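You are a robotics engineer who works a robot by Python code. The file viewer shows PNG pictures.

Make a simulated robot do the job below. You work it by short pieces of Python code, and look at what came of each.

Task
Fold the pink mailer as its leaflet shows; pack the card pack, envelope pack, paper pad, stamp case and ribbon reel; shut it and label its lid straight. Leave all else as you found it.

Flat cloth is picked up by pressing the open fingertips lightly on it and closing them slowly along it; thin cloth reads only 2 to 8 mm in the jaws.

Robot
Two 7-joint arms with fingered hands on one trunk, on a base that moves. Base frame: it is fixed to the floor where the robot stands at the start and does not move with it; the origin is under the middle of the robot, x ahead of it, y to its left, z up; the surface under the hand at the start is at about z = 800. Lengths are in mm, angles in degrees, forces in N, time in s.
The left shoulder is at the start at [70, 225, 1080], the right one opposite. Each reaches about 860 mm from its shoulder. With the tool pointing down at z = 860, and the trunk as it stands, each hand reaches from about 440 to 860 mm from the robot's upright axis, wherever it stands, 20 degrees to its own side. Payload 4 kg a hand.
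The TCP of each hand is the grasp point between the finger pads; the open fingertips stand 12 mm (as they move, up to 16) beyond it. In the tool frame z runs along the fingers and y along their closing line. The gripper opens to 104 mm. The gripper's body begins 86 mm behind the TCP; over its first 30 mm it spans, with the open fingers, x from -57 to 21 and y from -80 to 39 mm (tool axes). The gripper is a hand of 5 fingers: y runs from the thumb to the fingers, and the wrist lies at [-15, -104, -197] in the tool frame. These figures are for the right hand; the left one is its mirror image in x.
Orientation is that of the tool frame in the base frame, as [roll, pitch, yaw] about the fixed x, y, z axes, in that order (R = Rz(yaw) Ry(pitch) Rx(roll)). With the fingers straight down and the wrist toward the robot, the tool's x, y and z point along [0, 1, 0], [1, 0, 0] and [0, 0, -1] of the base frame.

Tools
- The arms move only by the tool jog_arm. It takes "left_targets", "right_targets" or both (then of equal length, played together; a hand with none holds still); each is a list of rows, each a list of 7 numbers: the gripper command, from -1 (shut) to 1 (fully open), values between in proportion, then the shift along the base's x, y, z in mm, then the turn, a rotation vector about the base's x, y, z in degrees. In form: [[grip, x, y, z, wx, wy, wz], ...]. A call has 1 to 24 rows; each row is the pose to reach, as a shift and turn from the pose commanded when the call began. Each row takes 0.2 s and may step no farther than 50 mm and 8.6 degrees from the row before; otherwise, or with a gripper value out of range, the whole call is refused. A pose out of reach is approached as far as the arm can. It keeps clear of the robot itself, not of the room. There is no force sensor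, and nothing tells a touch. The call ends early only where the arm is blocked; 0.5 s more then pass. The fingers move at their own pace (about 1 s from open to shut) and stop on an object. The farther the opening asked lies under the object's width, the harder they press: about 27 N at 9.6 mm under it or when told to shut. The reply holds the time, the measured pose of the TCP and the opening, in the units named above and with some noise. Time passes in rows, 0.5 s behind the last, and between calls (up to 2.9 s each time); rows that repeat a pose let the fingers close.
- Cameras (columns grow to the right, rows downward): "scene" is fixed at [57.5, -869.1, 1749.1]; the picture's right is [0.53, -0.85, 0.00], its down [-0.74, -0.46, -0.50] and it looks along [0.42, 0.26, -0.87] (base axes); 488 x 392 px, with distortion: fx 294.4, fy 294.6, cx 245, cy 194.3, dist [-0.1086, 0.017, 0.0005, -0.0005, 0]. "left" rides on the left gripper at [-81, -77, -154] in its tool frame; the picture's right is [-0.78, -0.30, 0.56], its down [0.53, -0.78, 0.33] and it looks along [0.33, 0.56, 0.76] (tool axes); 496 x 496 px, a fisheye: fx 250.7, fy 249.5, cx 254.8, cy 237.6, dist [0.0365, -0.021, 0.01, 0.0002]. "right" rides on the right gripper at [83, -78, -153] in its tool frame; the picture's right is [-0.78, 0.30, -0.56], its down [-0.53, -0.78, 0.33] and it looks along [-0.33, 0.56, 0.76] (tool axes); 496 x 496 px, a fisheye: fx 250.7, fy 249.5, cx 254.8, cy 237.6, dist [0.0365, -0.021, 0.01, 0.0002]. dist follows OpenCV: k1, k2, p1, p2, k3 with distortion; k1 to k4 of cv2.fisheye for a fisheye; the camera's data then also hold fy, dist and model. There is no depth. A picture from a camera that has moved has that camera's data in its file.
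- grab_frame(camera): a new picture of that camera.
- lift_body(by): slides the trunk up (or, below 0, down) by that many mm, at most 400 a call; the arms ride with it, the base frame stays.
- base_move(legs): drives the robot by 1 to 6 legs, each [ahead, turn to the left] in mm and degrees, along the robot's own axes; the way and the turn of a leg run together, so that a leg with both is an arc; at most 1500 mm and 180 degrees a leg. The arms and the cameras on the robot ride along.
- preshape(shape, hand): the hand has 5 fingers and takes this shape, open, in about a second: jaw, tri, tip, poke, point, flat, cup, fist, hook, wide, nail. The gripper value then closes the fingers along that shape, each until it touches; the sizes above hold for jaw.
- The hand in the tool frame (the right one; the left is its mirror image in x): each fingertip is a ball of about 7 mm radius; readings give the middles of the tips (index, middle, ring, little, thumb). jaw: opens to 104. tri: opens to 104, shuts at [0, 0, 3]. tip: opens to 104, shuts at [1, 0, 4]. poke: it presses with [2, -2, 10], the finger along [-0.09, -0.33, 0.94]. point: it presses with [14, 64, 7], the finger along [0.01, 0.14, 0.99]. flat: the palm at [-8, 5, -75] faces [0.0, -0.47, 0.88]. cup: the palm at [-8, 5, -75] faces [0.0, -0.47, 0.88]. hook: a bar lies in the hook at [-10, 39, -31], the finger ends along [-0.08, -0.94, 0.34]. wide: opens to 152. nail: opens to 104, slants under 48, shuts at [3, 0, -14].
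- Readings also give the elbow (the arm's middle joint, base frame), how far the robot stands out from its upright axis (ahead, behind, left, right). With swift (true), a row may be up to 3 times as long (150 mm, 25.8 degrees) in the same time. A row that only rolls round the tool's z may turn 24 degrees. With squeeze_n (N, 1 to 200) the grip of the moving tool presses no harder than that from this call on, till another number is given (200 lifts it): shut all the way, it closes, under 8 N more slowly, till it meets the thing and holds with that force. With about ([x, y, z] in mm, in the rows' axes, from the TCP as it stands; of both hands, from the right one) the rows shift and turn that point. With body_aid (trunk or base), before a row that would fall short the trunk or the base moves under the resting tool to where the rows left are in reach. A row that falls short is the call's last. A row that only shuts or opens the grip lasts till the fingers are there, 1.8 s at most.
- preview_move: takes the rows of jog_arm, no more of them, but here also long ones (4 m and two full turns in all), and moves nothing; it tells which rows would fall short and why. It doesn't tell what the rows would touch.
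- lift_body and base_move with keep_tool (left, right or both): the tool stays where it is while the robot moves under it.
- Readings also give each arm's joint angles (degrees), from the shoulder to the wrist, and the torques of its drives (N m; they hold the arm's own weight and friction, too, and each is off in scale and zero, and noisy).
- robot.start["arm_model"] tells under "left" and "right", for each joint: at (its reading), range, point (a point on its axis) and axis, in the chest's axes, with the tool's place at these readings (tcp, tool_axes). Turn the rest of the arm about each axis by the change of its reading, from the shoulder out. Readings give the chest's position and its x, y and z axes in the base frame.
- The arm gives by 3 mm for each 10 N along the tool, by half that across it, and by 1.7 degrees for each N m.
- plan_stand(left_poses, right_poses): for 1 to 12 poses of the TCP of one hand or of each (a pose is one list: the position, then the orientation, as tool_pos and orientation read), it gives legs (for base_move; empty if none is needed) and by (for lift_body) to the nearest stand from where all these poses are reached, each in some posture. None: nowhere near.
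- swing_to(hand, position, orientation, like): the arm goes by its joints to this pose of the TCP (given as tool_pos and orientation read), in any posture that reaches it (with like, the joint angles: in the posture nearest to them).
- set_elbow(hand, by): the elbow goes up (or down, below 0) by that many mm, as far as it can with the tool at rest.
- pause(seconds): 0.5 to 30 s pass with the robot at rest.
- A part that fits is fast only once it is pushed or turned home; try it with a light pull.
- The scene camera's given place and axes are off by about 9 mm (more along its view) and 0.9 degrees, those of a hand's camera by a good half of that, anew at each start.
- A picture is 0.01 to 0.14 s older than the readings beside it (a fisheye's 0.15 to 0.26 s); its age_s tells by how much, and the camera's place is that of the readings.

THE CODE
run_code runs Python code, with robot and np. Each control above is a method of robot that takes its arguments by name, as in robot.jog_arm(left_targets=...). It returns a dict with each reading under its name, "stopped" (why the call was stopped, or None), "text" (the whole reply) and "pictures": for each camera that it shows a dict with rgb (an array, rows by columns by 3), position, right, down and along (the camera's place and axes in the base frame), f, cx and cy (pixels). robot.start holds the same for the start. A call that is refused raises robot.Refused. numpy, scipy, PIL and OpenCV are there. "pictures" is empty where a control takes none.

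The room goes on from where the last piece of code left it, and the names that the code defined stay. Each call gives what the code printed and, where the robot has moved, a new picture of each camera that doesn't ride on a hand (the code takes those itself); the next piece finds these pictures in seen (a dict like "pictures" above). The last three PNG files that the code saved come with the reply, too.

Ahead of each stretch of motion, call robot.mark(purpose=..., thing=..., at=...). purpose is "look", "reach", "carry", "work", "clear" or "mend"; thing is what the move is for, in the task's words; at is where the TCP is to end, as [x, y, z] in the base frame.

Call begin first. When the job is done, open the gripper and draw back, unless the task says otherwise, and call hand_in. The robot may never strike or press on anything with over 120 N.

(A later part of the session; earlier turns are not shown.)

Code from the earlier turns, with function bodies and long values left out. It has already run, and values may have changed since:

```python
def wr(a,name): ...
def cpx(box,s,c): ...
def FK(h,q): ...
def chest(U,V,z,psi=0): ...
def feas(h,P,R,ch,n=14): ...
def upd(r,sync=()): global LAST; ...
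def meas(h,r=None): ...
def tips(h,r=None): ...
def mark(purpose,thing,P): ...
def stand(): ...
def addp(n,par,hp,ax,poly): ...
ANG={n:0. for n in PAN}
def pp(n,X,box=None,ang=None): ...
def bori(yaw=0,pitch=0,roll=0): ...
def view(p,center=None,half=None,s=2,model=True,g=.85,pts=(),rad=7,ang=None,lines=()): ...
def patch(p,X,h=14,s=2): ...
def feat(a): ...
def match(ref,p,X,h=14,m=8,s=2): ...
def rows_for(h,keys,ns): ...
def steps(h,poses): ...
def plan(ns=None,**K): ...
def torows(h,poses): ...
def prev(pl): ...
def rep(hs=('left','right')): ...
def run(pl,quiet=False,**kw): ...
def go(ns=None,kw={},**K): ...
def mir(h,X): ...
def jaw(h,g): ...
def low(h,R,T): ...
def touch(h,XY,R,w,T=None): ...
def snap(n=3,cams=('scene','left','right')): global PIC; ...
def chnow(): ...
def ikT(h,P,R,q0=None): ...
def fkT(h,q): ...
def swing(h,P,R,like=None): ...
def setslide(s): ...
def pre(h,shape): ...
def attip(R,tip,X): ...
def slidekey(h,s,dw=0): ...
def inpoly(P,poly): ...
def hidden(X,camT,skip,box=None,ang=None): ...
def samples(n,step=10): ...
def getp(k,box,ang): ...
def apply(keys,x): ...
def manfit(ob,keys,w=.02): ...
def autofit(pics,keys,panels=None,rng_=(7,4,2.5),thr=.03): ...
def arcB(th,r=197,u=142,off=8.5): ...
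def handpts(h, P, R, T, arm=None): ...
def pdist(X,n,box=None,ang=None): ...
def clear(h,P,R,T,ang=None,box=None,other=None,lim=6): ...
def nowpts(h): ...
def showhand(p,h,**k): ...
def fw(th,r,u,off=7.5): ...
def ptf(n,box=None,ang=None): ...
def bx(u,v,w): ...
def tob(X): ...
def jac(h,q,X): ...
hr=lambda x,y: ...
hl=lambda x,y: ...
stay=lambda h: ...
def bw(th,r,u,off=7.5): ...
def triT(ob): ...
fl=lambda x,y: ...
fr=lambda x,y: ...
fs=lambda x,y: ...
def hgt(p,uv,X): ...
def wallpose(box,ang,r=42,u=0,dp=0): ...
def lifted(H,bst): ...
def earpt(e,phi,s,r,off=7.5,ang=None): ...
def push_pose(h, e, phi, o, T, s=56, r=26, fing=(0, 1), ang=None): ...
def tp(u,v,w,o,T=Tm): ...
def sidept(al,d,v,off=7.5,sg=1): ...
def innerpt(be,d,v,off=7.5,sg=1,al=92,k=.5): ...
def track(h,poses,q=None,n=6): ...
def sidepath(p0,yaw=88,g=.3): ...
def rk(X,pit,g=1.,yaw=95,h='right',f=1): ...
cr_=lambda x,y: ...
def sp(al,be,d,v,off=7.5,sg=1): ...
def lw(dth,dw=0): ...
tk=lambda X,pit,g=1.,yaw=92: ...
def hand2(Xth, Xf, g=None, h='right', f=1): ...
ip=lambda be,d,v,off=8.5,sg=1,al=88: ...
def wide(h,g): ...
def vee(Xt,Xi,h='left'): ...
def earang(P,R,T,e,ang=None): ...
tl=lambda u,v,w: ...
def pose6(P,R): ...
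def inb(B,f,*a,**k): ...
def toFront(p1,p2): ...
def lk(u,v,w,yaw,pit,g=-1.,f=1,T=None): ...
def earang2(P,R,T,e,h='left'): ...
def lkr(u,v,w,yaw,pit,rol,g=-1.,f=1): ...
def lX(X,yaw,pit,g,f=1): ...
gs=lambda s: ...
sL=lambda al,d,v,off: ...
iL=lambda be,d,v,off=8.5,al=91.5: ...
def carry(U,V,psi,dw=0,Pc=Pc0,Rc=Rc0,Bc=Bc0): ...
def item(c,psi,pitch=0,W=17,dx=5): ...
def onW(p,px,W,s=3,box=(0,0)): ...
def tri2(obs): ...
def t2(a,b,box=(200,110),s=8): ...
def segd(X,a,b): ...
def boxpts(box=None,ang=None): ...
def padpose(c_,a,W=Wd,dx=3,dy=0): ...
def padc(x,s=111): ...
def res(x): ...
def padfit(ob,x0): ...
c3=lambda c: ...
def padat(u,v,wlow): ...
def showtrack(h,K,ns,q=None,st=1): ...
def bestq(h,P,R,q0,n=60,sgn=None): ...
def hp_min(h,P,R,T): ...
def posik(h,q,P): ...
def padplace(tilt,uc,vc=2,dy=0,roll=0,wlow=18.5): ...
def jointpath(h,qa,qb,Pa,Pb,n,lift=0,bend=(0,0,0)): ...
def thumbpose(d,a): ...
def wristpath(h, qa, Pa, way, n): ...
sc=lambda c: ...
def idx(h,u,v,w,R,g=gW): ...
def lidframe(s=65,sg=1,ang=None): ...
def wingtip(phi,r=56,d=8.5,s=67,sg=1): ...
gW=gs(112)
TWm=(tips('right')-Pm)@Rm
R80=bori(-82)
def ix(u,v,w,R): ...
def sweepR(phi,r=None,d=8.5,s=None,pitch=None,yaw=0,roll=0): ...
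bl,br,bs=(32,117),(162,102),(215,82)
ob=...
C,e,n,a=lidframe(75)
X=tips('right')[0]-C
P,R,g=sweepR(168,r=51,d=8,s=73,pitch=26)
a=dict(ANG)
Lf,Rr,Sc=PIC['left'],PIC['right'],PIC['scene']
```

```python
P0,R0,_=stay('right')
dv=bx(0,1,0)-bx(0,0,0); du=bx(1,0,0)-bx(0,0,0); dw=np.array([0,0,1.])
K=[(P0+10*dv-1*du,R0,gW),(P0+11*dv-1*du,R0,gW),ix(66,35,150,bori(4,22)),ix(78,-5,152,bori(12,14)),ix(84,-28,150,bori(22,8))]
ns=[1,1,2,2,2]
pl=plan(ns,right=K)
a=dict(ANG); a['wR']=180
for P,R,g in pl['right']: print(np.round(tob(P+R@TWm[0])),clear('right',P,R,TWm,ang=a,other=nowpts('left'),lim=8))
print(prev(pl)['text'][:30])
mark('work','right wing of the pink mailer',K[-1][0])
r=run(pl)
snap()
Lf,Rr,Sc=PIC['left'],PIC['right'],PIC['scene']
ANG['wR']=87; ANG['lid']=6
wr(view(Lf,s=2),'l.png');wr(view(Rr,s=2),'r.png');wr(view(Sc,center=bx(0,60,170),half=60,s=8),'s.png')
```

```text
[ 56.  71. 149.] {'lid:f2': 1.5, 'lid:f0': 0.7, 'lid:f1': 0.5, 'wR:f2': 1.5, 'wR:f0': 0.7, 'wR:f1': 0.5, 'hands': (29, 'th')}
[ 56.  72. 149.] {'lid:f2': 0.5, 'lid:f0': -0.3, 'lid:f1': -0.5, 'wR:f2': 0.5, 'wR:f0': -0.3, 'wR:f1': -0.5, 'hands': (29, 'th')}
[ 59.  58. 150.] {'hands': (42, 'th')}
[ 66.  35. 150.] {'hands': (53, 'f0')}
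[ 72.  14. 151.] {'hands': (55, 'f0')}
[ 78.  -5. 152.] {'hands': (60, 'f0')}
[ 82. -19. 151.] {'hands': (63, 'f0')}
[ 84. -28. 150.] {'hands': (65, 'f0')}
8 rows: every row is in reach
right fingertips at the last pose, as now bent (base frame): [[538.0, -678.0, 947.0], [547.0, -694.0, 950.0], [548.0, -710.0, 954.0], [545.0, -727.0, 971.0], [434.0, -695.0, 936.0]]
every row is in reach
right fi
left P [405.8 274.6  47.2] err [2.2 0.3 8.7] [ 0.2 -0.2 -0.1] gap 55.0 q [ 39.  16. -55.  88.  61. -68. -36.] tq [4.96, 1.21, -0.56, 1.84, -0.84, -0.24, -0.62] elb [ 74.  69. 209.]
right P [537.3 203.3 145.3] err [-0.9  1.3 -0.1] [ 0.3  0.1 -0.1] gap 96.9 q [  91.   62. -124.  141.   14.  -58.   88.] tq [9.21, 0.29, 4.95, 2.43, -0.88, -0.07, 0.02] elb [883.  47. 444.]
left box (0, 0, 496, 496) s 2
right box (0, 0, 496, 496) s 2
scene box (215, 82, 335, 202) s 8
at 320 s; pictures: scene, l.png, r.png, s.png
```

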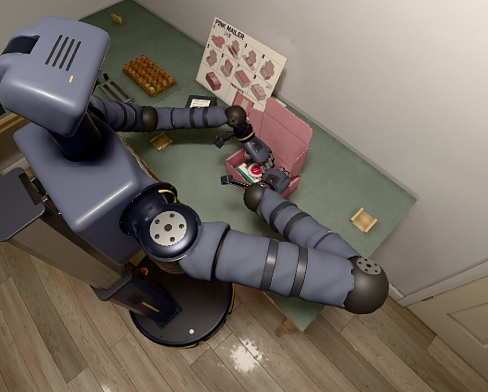

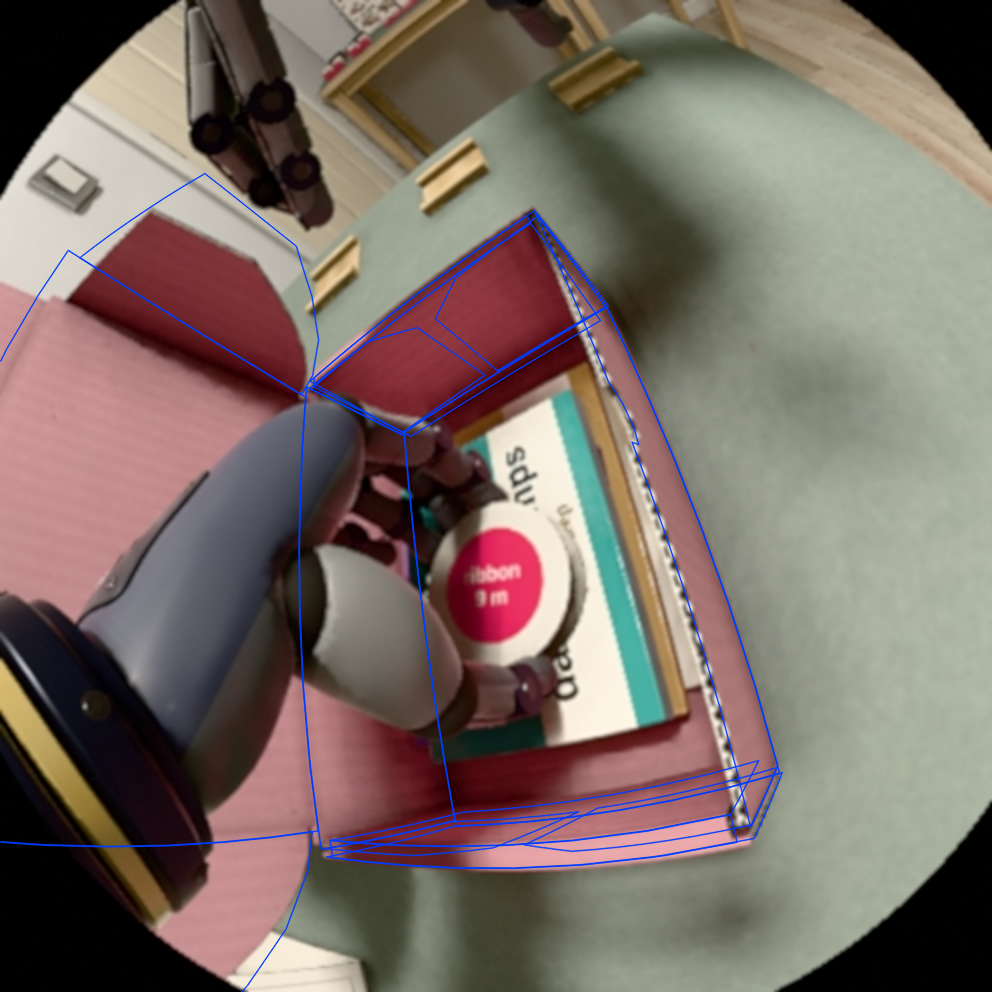

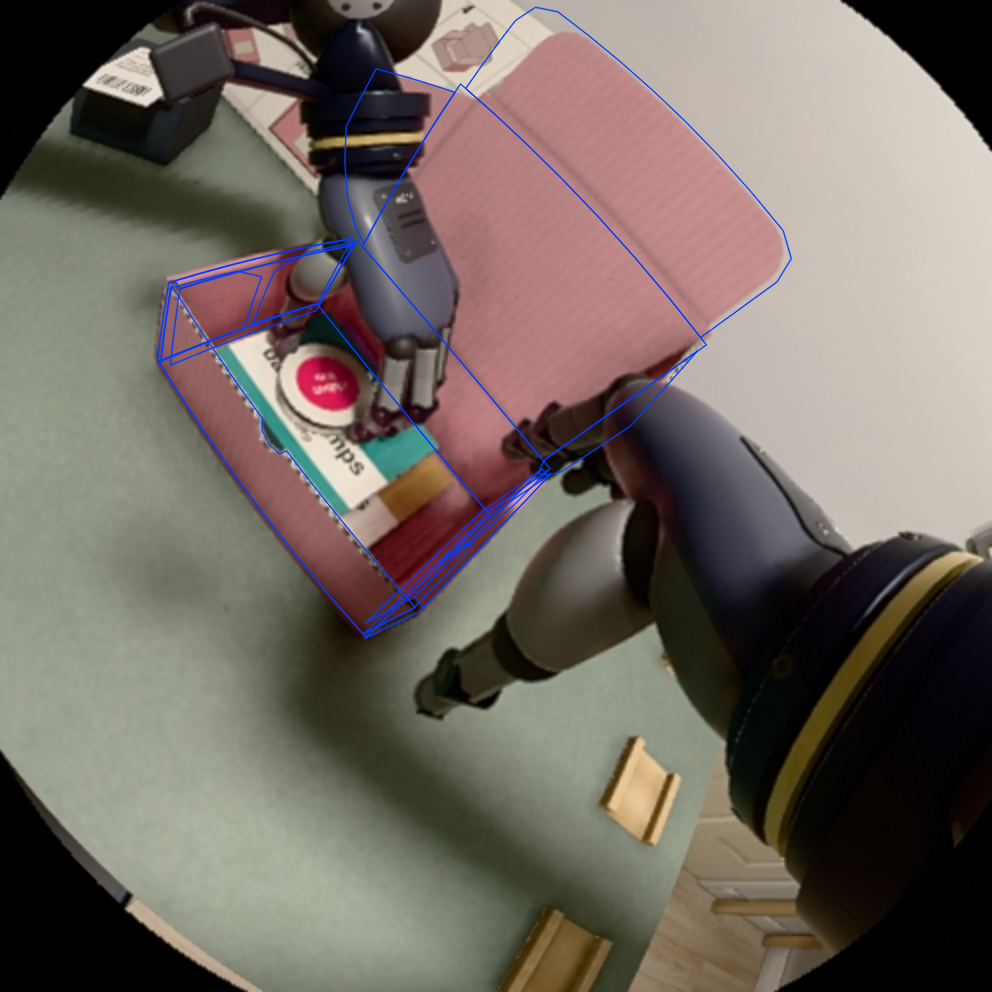

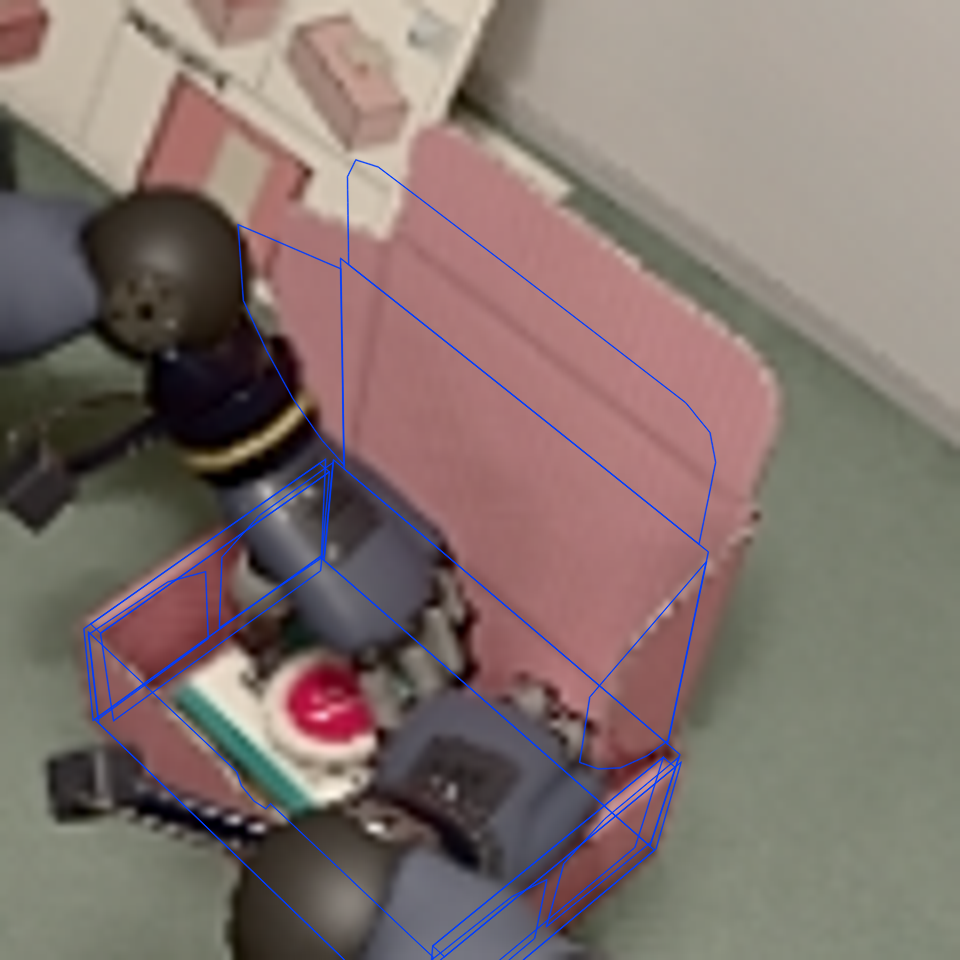

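```python
ANG['lid']=-4
wr(view(Lf,center=bx(100,60,150),half=70,s=7,model=False),'l.png')
wr(view(Rr,center=bx(100,60,170),half=70,s=7,model=False),'r.png')
wr(view(Sc,center=bx(0,60,170),half=60,s=8,model=False),'s.png')
```

```text
left box (30, 88, 170, 228) s 7
right box (243, 125, 383, 265) s 7
scene box (215, 82, 335, 202) s 8
at 320 s; pictures: l.png, r.png, s.png
```

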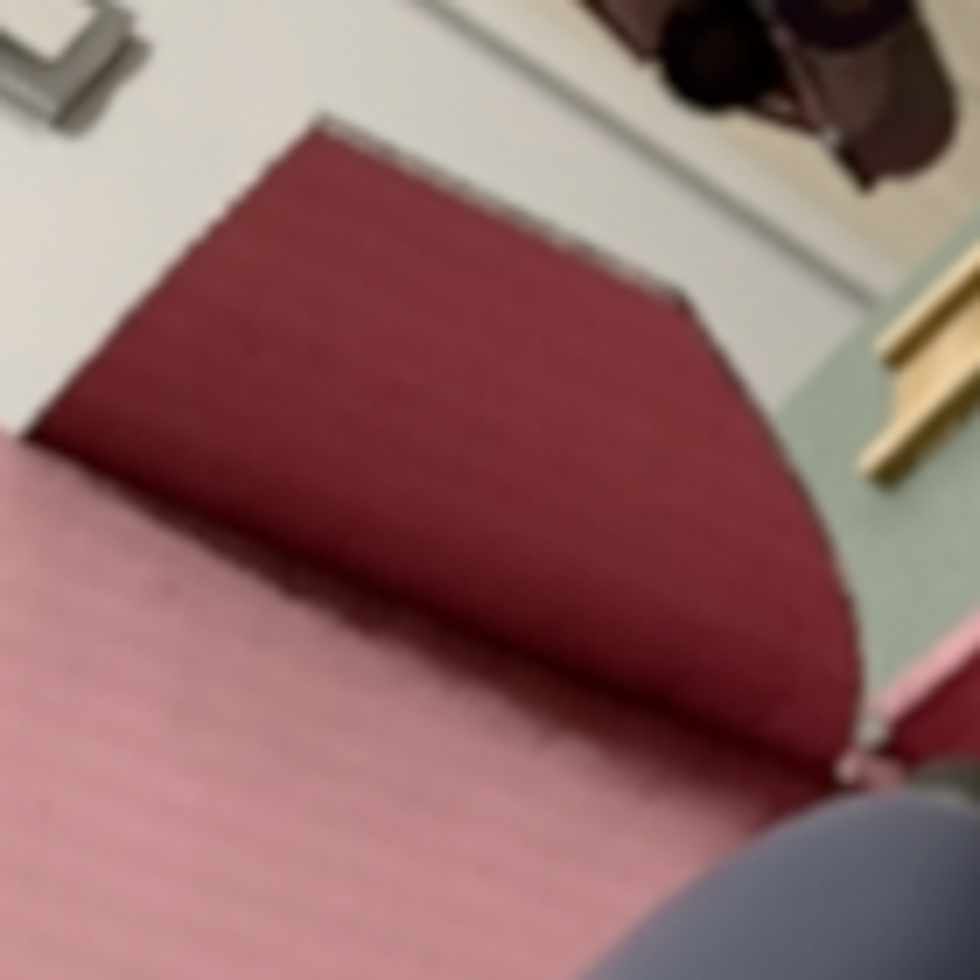

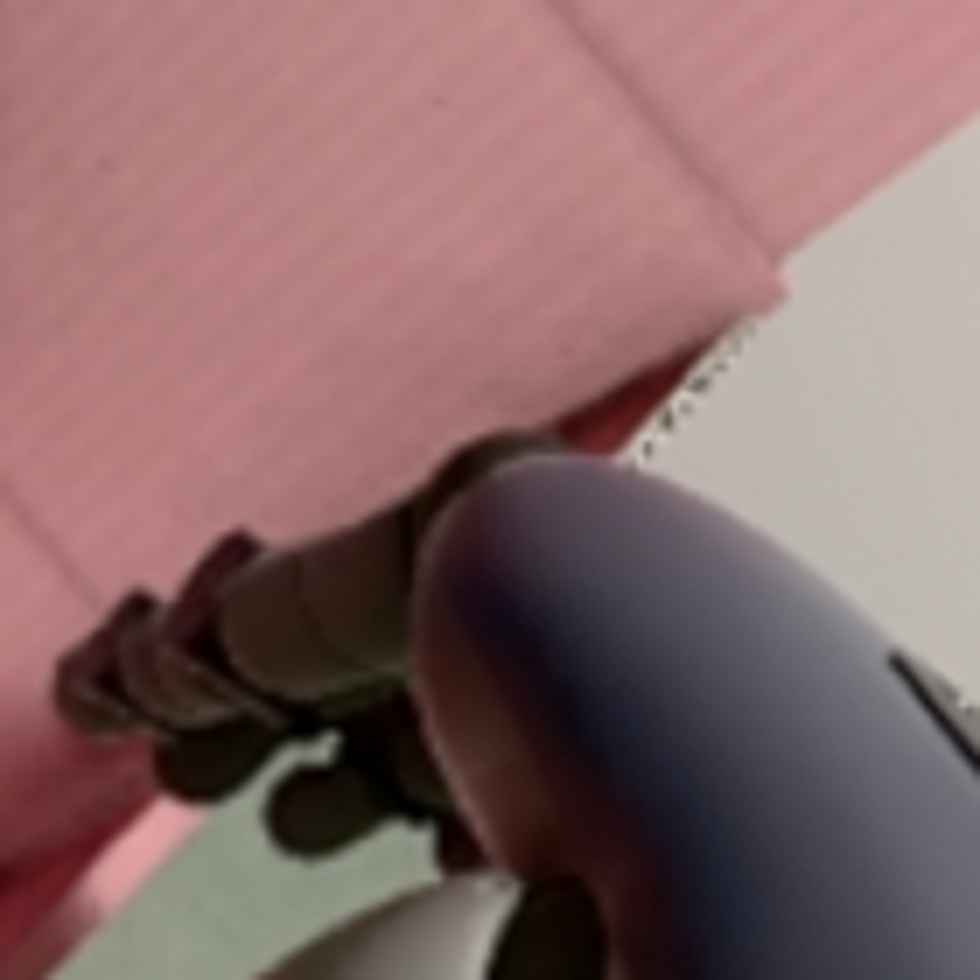

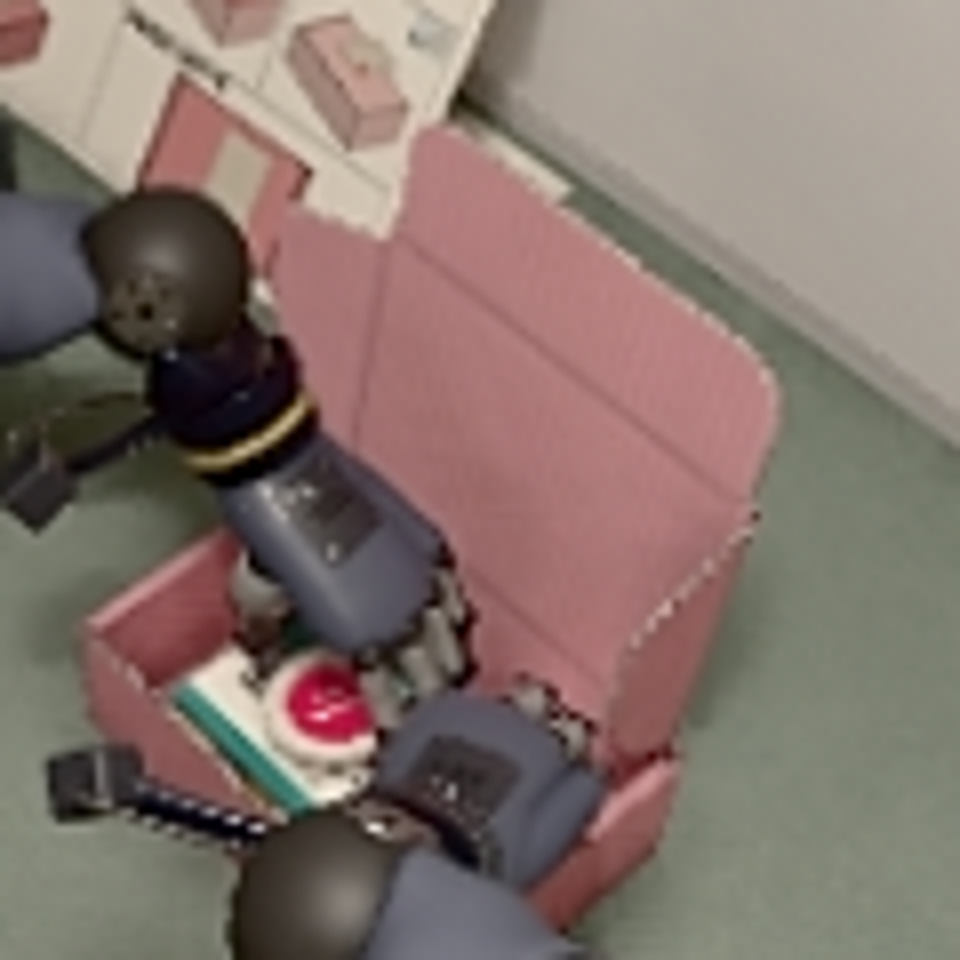

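```python
bl,br,bs=(30,88),(243,125),(215,82)
ob=[(Lf,'wR',[171.5,264,0],cpx(bl,7,(322,120))),(Lf,'wR',[171.5,214,0],cpx(bl,7,(682,295))),(Lf,'wR',[105,287,1.5],cpx(bl,7,(22,438))),(Lf,'wR',[105,152,1.5],cpx(bl,7,(840,768))),
    (Rr,'tuck',[100,293.5,0],cpx(br,7,(778,262))),
    (Sc,'wR',[171.5,264,0],cpx(bs,8,(622,655))),(Sc,'tuck',[-100,293.5,0],cpx(bs,8,(400,228))),(Sc,'wL',[-171.5,264,0],cpx(bs,8,(282,200))),(Sc,'lid',[105,293.5,0],cpx(bs,8,(756,516)))]
manfit(ob,['B','lid','wR'])
wr(view(Lf,s=2),'l.png');wr(view(Rr,s=2),'r.png');wr(view(Sc,center=bx(0,60,170),half=60,s=8),'s.png')
```

```text
{'B': 85.6, 'lid': -1.9, 'wR': 92.1} [-1.4 -1.8 -0.5  0.1 -2.3 -1.  -1.   1.9 -0.7  1.3 -0.1 -1.8 -0.7  0.9 -1.   0.2 -0.3  0.1]
left box (0, 0, 496, 496) s 2
right box (0, 0, 496, 496) s 2
scene box (215, 82, 335, 202) s 8
at 320 s; pictures: l.png, r.png, s.png
```

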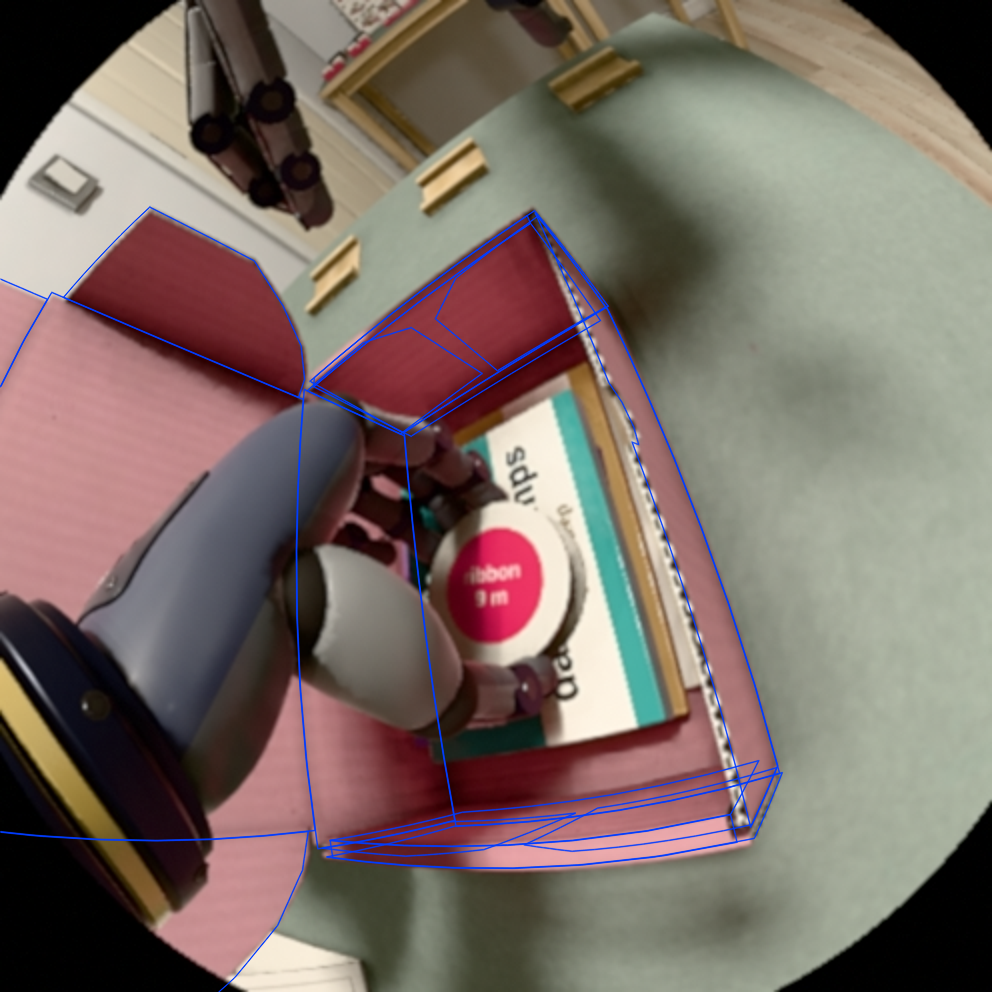

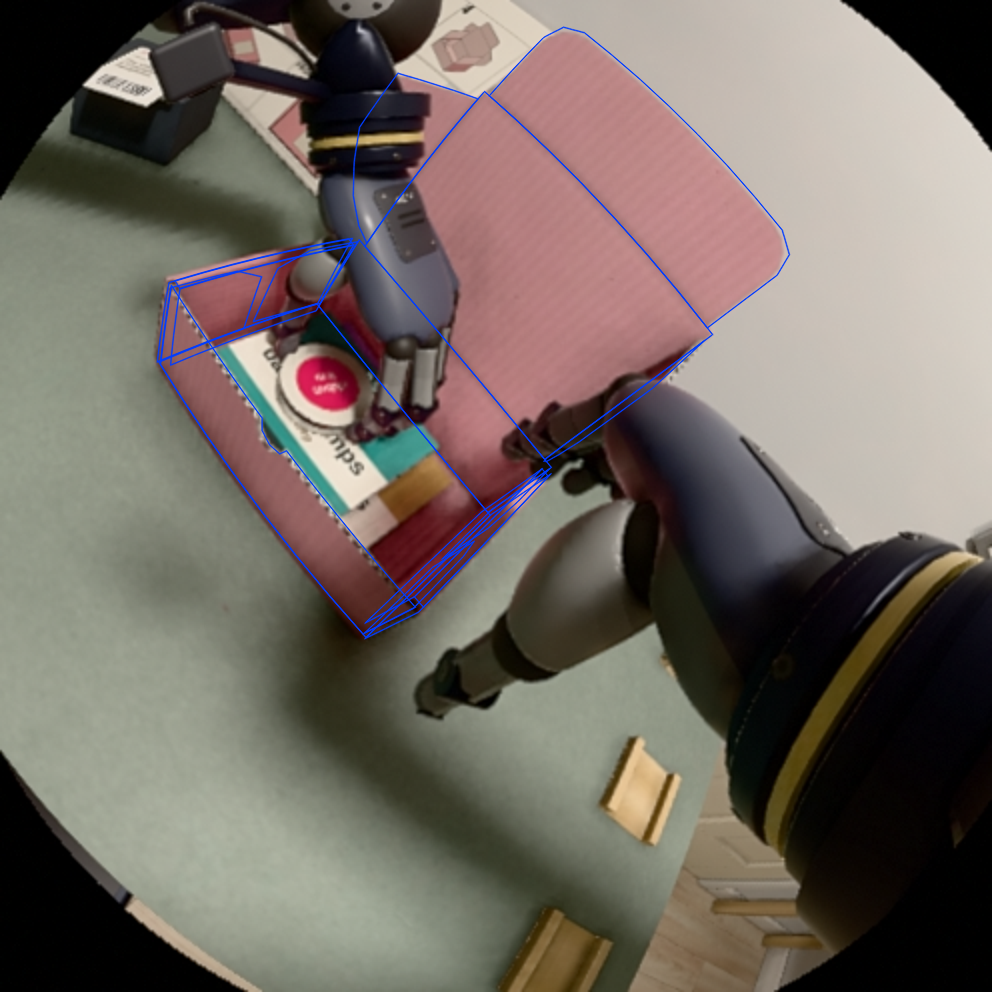

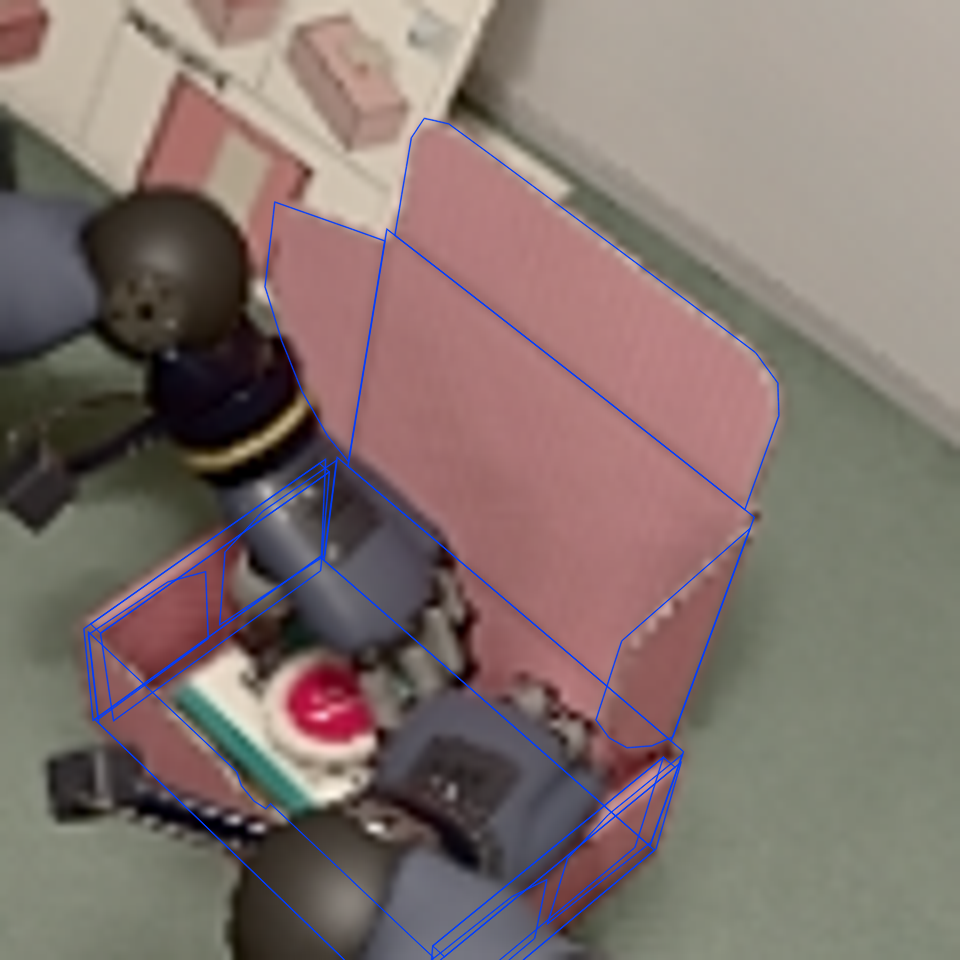

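```python
ANG['wR']=90.5; ANG['wL']=0
wr(view(Rr,center=bx(0,0,35),half=70,s=7,model=False),'r.png')
TL=wide('left',gW); print(np.round(TL,1))
TLm=TWm*np.array([-1,1,1])
def sweepL(phi,r=None,d=8.5,s=None,pitch=None,yaw=None):
    if pitch is None: pitch=np.interp(phi,[0,30,85,165],[-15,-14,0,25])
    if yaw is None: yaw=np.interp(phi,[0,90,160],[0,-3,-10])
    if r is None: r=np.interp(phi,[0,60,110,150],[57,57,53,52])
    if s is None: s=np.interp(phi,[0,60,120],[64,64,74])
    R=bori(yaw,pitch,0); X=wingtip(phi,r,d,s,sg=-1)
    return X-R@TLm[0],R,gW
gC=gs(22); TC=wide('right',gC); print(np.round(TC,1))
for (u,v,y,p) in [(35,-25,60,0),(35,-28,70,0),(35,-28,80,0),(35,-25,70,-8),(35,-30,90,-8)]:
    P,R=bx(u,v,45),bori(y,p); Hp=handpts('right',P,R,TC)
    a=dict(ANG); a['B']=90; a['lid']=8
    print((u,v,y,p),clear('right',P,R,TC,lim=25),clear('right',P,R,TC,ang=a,lim=15),[clear('left',*sweepL(f)[:2],TLm,other=Hp,lim=-50)['hands'] for f in (100,140,172)])
```

```text
right box (103, 138, 243, 278) s 7
[[ -6.   56.    3.1]
 [ 11.   56.    4. ]
 [ 27.9  57.    0. ]
 [ 42.9  54.3 -18.6]
 [ -0.  -56.    2.1]]
[[  6.   10.5   3.9]
 [-11.   10.5   4. ]
 [-27.1  11.5   0. ]
 [-42.1  13.2 -12.5]
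 [  0.  -11.5   2.9]]
(35, -25, 60, 0) {'F:th': 22.3, 'wR:palm': 20.5} {'wR:palm': -3.2, 'wR:wrist': -2.2} [(96, 'cam'), (57, 'cam'), (37, 'cam')]
(35, -28, 70, 0) {'F:th': 23.4, 'wR:palm': 17.5, 'wR:wrist': 19.9} {'wR:palm': -5.2, 'wR:wrist': -10.5} [(108, 'f0'), (76, 'cam'), (57, 'cam')]
(35, -28, 80, 0) {'wR:palm': 11.3, 'wR:wrist': 7.9} {'wR:palm': -3.1, 'wR:wrist': -21.0} [(106, 'f0'), (81, 'f0'), (66, 'th')]
(35, -25, 70, -8) {'wR:palm': 21.0, 'wR:wrist': 14.3} {'wR:palm': 10.7, 'wR:wrist': -7.6} [(85, 'cam'), (51, 'cam'), (33, 'cam')]
(35, -30, 90, -8) {'wR:wrist': 3.6} {'wR:wrist': -10.8} [(95, 'f0'), (69, 'f0'), (57, 'th')]
at 320 s; pictures: r.png
```

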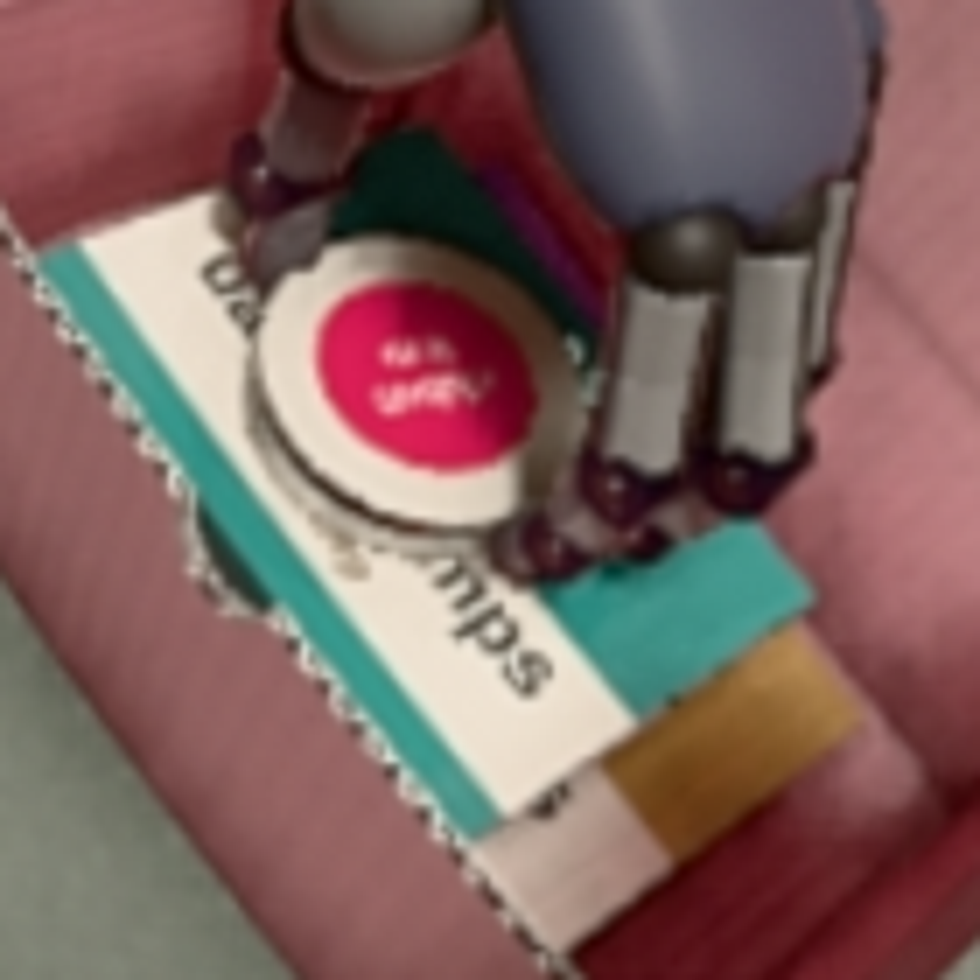

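```python
b=(103,138)
X=onW(Rr,[(478,838),(812,600),(425,128),(38,262)],35.5,s=7,box=b); print([np.round(tob(x),1) for x in X])
X=onW(Rr,[(430,375)],48,s=7,box=b); print([np.round(tob(x),1) for x in X])
a=dict(ANG); a['B']=90; a['lid']=10
res=[]
LS=[sweepL(f) for f in (140,172)]
for u in (25,30):
 for v in (-30,-38):
  for y in (45,55,65):
   for p in (0,8):
    for ro in (-10,0,10):
      P,R=bx(u,v,45),bori(y,p,ro); Hp=handpts('right',P,R,TC)
      c=clear('right',P,R,TC,ang=a,lim=30); c.pop('hands',None)
      m=min(c.values()) if c else 30
      hh=min(clear('left',L[0],L[1],TLm,other=Hp,lim=-50)['hands'][0] for L in LS)
      res.append((min(m,hh-10),u,v,y,p,ro,hh,c))
res.sort(key=lambda t:-t[0])
for t in res[:8]: print(t)
```

```text
[array([ 50.2, -49.3,  35.5]), array([50.7, 45.5, 35.5]), array([-81.7,  44.9,  35.5]), array([-83.2, -50.6,  35.5])]
[array([-23.3,  -4.6,  48. ])]
(12.8, 25, -30, 65, 0, -10, 42, {'F:th': 12.8, 'wR:palm': 22.8, 'wR:wrist': 21.0})
(12.8, 30, -30, 65, 0, -10, 46, {'F:th': 12.8, 'wR:palm': 19.1, 'wR:wrist': 19.5})
(9.9, 25, -30, 55, 0, -10, 27, {'F:th': 9.9, 'wR:palm': 29.8})
(9.9, 30, -30, 55, 0, -10, 29, {'F:th': 9.9, 'wR:palm': 26.3})
(9.1, 25, -38, 55, 0, 0, 21, {'F:th': 9.1, 'F:f0': 29.8, 'wR:palm': 13.4, 'wR:wrist': 15.0})
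(9.1, 30, -38, 55, 0, 0, 25, {'F:th': 9.1, 'F:f0': 29.8, 'wR:palm': 10.2, 'wR:wrist': 13.9})
(8.8, 25, -30, 65, 8, -10, 58, {'F:th': 8.8, 'wR:palm': 19.4, 'wR:wrist': 23.5})
(8.8, 30, -30, 65, 8, -10, 63, {'F:th': 8.8, 'wR:palm': 16.9, 'wR:wrist': 23.3})
at 320 s; pictures: none, as the robot has not moved
```

```python
def ixl(u,v,w,R,g=None): return (bx(u,v,w)-R@TLm[0],R,gW if g is None else g)
RH=bori(65,0,-8)
KL=[(bx(-25,-8,47),R80,gs(90)),(bx(-27,-9,78),R80,gs(92)),(bx(-55,-16,112),bori(-68),gs(100)),(bx(-130,-28,136),bori(-40),gW),
    ixl(-192,45,140,bori(-12,-4)),ixl(-195,92,140,bori(0,-12)),ixl(-188,110,139,bori(0,-15)),ixl(-175,112,138,bori(0,-15)),ixl(-163,109,138,bori(0,-15))]
KR=[(bx(106,-74,143),bori(28,6,-1),gs(85)),(bx(97,-66,138),bori(36,4,-3),gs(55)),(bx(80,-54,128),bori(46,2,-5),gs(30)),(bx(52,-38,108),bori(57,0,-7),gC),
    (bx(32,-27,76),bori(64,0,-8),gC),(bx(29,-26,56),RH,gC),(bx(29,-26,47),RH,gC),(bx(29,-26,42),RH,gC),(bx(29,-26,38.5),RH,gC)]
ns=[2,2,2,4,4,2,1,1,1]
pl=plan(ns,left=KL,right=KR)
print(prev(pl)['text'][:30])
showtrack('left',KL,ns,st=4); showtrack('right',KR,ns,st=4)
for (P,R,g),(P2,R2,g2) in list(zip(pl['left'],pl['right'])):
    T1,T2=wide('left',g),wide('right',g2)
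    print(np.round(tob(P)),clear('left',P,R,T1,lim=12),np.round(tob(P2)),clear('right',P2,R2,T2,other=handpts('left',P,R,T1),lim=12))
```

```text
20 rows: every row is in reach
left fingertips at the last pose, as now bent (base frame): [[724.0, -473.0, 942.0], [730.0, -457.0, 942.0], [731.0, -440.0, 946.0], [739.0, -427.0, 958.0], [661.0, -447.0, 961.0]]
right fingertips at the last pose, as now bent (base frame): [[595.0, -579.0, 835.0], [608.0, -590.0, 837.0], [619.0, -600.0, 843.0], [628.0, -611.0, 862.0], [525.0, -668.0, 837.0]]
every row is in reach
left fin
0 [404. 274.  42.] [ 39.  17. -55.  87.  62. -68. -36.] 0.0 [ 71.  67. 208.]
4 [396. 272.  91.] [ 41.  19. -53.  94.  62. -73. -29.] 0.0 [ 59.  74. 220.]
8 [339. 261. 126.] [ 35.  27. -47. 112.  48. -76.  -0.] 0.1 [ 12.  39. 214.]
12 [249. 263. 142.] [ 29.  35. -38. 123.  36. -84.  24.] 0.1 [-30.  -1. 215.]
16 [228. 324. 155.] [  40.   25.  -37.  106.   30. -101.   39.] 0.0 [ 22.  62. 228.]
19 [260. 341. 156.] [  45.   19.  -40.   98.   30. -102.   39.] 0.0 [ 54.  88. 236.]
0 [536. 203. 144.] [  93.   61. -125.  140.   17.  -55.   85.] 0.1 [882.  44. 447.]
4 [516. 220. 133.] [  99.   55. -129.  132.   27.  -43.   68.] 0.1 [859.  74. 470.]
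8 [486. 239. 114.] [ 101.   44. -132.  124.   33.  -33.   58.] 0.0 [818. 115. 484.]
12 [463. 253.  85.] [  98.   38. -133.  116.   32.  -26.   54.] 0.0 [789. 139. 473.]
16 [457. 255.  47.] [  91.   36. -132.  111.   28.  -24.   53.] 0.0 [779. 146. 442.]
18 [457. 255.  38.] [  89.   36. -131.  110.   26.  -24.   54.] 0.0 [779. 146. 434.]
[-25.  -8.  42.] {} [109. -76. 144.] {'hands': (68, 'f0')}
[-25.  -8.  47.] {} [106. -74. 143.] {'hands': (64, 'f0')}
[-26.  -8.  61.] {} [102. -70. 141.] {'hands': (56, 'f0')}
[-27.  -9.  78.] {} [ 97. -66. 138.] {'hands': (47, 'f0')}
[-32. -11.  91.] {} [ 92. -62. 135.] {'hands': (38, 'f0')}
[-43. -13. 103.] {} [ 86. -58. 132.] {'hands': (35, 'f0')}
[-55. -16. 112.] {} [ 80. -54. 128.] {'hands': (38, 'f0')}
[-70. -19. 120.] {} [ 73. -50. 124.] {'hands': (46, 'f0')}
[-89. -23. 126.] {} [ 66. -46. 119.] {'hands': (59, 'f0')}
[-110.  -26.  132.] {} [ 58. -42. 114.] {'hands': (76, 'f0')}
[-130.  -28.  136.] {} [ 52. -38. 108.] {'hands': (94, 'f0')}
[-153.  -27.  139.] {} [ 46. -35. 101.] {'hands': (117, 'f0')}
[-180.  -23.  142.] {} [ 40. -31.  93.] {'hands': (144, 'f1')}
[-201.  -17.  144.] {} [ 35. -29.  85.] {'hands': (168, 'f1')}
[-210.   -8.  147.] {} [ 32. -27.  76.] {'hands': (183, 'f1')}
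[-207.   12.  151.] {} [ 30. -26.  66.] {'hands': (177, 'wrist')}
[-202.   38.  155.] {'wL:f0': 11.4} [ 29. -26.  56.] {'hands': (180, 'wrist')}
[-195.   57.  157.] {} [ 29. -26.  47.] {'hands': (181, 'palm')}
[-182.   59.  156.] {} [ 29. -26.  42.] {'hands': (170, 'palm')}
[-170.   56.  156.] {'wL:f0': 7.6} [ 29. -26.  38.] {'hands': (159, 'palm')}
at 320 s; pictures: scene
```

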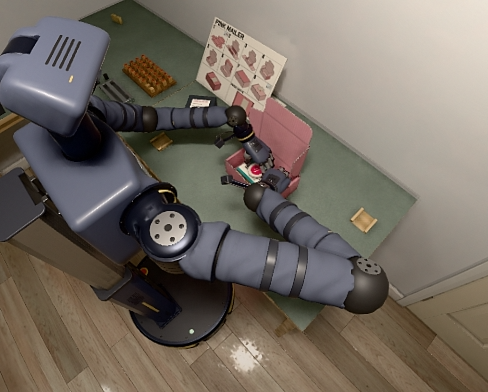

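```python
showtrack('left',KL+[sweepL(p) for p in (0,45,90,130,172)],ns+[1,1,1,1,1],st=1)
```

```text
0 [404. 274.  42.] [ 39.  17. -55.  87.  62. -68. -36.] 0.0 [ 71.  67. 208.]
1 [404. 274.  47.] [ 39.  17. -54.  88.  62. -68. -36.] 0.0 [ 71.  68. 210.]
2 [403. 274.  61.] [ 40.  17. -54.  89.  62. -70. -34.] 0.0 [ 69.  71. 213.]
3 [402. 273.  78.] [ 41.  17. -53.  91.  63. -72. -33.] 0.0 [ 66.  75. 218.]
4 [396. 272.  91.] [ 41.  19. -53.  94.  62. -73. -29.] 0.0 [ 59.  74. 220.]
5 [386. 269. 103.] [ 40.  21. -51.  99.  59. -73. -22.] 0.1 [ 48.  68. 219.]
6 [373. 267. 112.] [ 39.  23. -50. 103.  55. -74. -14.] 0.1 [ 37.  60. 217.]
7 [358. 264. 120.] [ 38.  25. -49. 108.  52. -75.  -7.] 0.1 [ 25.  51. 216.]
8 [339. 261. 126.] [ 35.  27. -47. 112.  48. -76.  -0.] 0.1 [ 12.  39. 214.]
9 [318. 258. 132.] [ 33.  30. -45. 116.  44. -78.   7.] 0.1 [ -0.  27. 213.]
10 [298. 257. 136.] [ 31.  32. -43. 120.  40. -80.  14.] 0.1 [-11.  16. 212.]
11 [275. 258. 139.] [ 30.  34. -40. 122.  37. -81.  19.] 0.1 [-21.   6. 213.]
12 [249. 263. 142.] [ 29.  35. -38. 123.  36. -84.  24.] 0.1 [-30.  -1. 215.]
13 [227. 269. 144.] [ 29.  36. -36. 122.  34. -87.  29.] 0.1 [-33.  -2. 217.]
14 [219. 278. 147.] [ 30.  34. -36. 121.  32. -91.  33.] 0.1 [-26.   7. 217.]
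15 [222. 298. 151.] [ 35.  30. -37. 115.  30. -97.  38.] 0.0 [ -2.  33. 219.]
16 [228. 324. 155.] [  40.   25.  -37.  106.   30. -101.   39.] 0.0 [ 22.  62. 228.]
17 [235. 343. 157.] [  44.   22.  -38.   99.   32. -102.   37.] 0.2 [ 38.  81. 237.]
18 [248. 344. 156.] [  44.   20.  -39.   98.   31. -102.   38.] 0.0 [ 47.  86. 237.]
19 [260. 341. 156.] [  45.   19.  -40.   98.   30. -102.   39.] 0.0 [ 54.  88. 236.]
20 [261. 327. 156.] [  43.   20.  -40.  101.   30. -104.   40.] 0.0 [ 50.  82. 231.]
21 [269. 283. 156.] [  37.   23.  -41.  114.   26. -105.   45.] 0.0 [ 36.  55. 214.]
22 [286. 268. 155.] [  35.   23.  -44.  120.   20. -103.   48.] 0.0 [ 35.  42. 204.]
23 [305. 262. 152.] [  33.   22.  -49.  123.   12. -100.   50.] 0.0 [ 38.  33. 196.]
24 [322. 265. 149.] [ 31.  22. -53. 124.   5. -94.  51.] 0.0 [ 39.  26. 190.]
25 [337. 272. 144.] [ 30.  23. -56. 124.  -2. -87.  52.] 0.0 [ 38.  18. 186.]
26 [350. 289. 136.] [ 28.  23. -58. 121.  -8. -78.  54.] 0.0 [ 37.  11. 182.]
27 [359. 305. 130.] [ 28.  23. -59. 117. -13. -72.  56.] 0.3 [ 38.   9. 180.]
at 320 s; pictures: none, as the robot has not moved
```

```python
mark('reach','left wing of the pink mailer',KL[-1][0])
r=run(pl)
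snap()
Lf,Rr,Sc=PIC['left'],PIC['right'],PIC['scene']
wr(view(Lf,s=2),'l.png');wr(view(Rr,s=2),'r.png');wr(view(Sc,center=bx(-30,60,150),half=70,s=7),'s.png')
print(np.round([tob(t) for t in tips('right')],1)); print(np.round([tob(t) for t in tips('left')],1))
```

```text
left P [261.1 339.  154.6] err [ 0.8 -1.9 -1. ] [ 0.4  0.2 -0. ] gap 96.7 q [  44.   19.  -40.   98.   29. -102.   39.] tq [13.61, -0.96, 3.34, 6.3, -0.58, 0.63, -0.33] elb [ 55.  87. 235.]
right P [453.7 257.6  48.4] err [-3.5  2.4  9.9] [ 0.6  0.6 -0.2] gap 5.5 q [  88.   38. -127.  111.   30.  -26.   48.] tq [5.72, -1.05, -1.08, 0.79, 0.35, -0.49, -0.04] elb [788. 142. 429.]
left box (0, 0, 496, 496) s 2
right box (0, 0, 496, 496) s 2
scene box (199, 71, 339, 211) s 7
[[ 14.1 -24.5  43.9]
 [ 19.4  -8.1  45.6]
 [ 27.2   5.3  52.2]
 [ 31.   18.6  66.6]
 [ 36.  -28.4  45. ]]
[[-162.8  106.5  136.8]
 [-179.6  106.6  136.7]
 [-195.9  109.7  140.1]
 [-209.9  107.6  158.1]
 [-168.1   -2.5  167.7]]
at 325 s; pictures: scene, l.png, r.png, s.png
```

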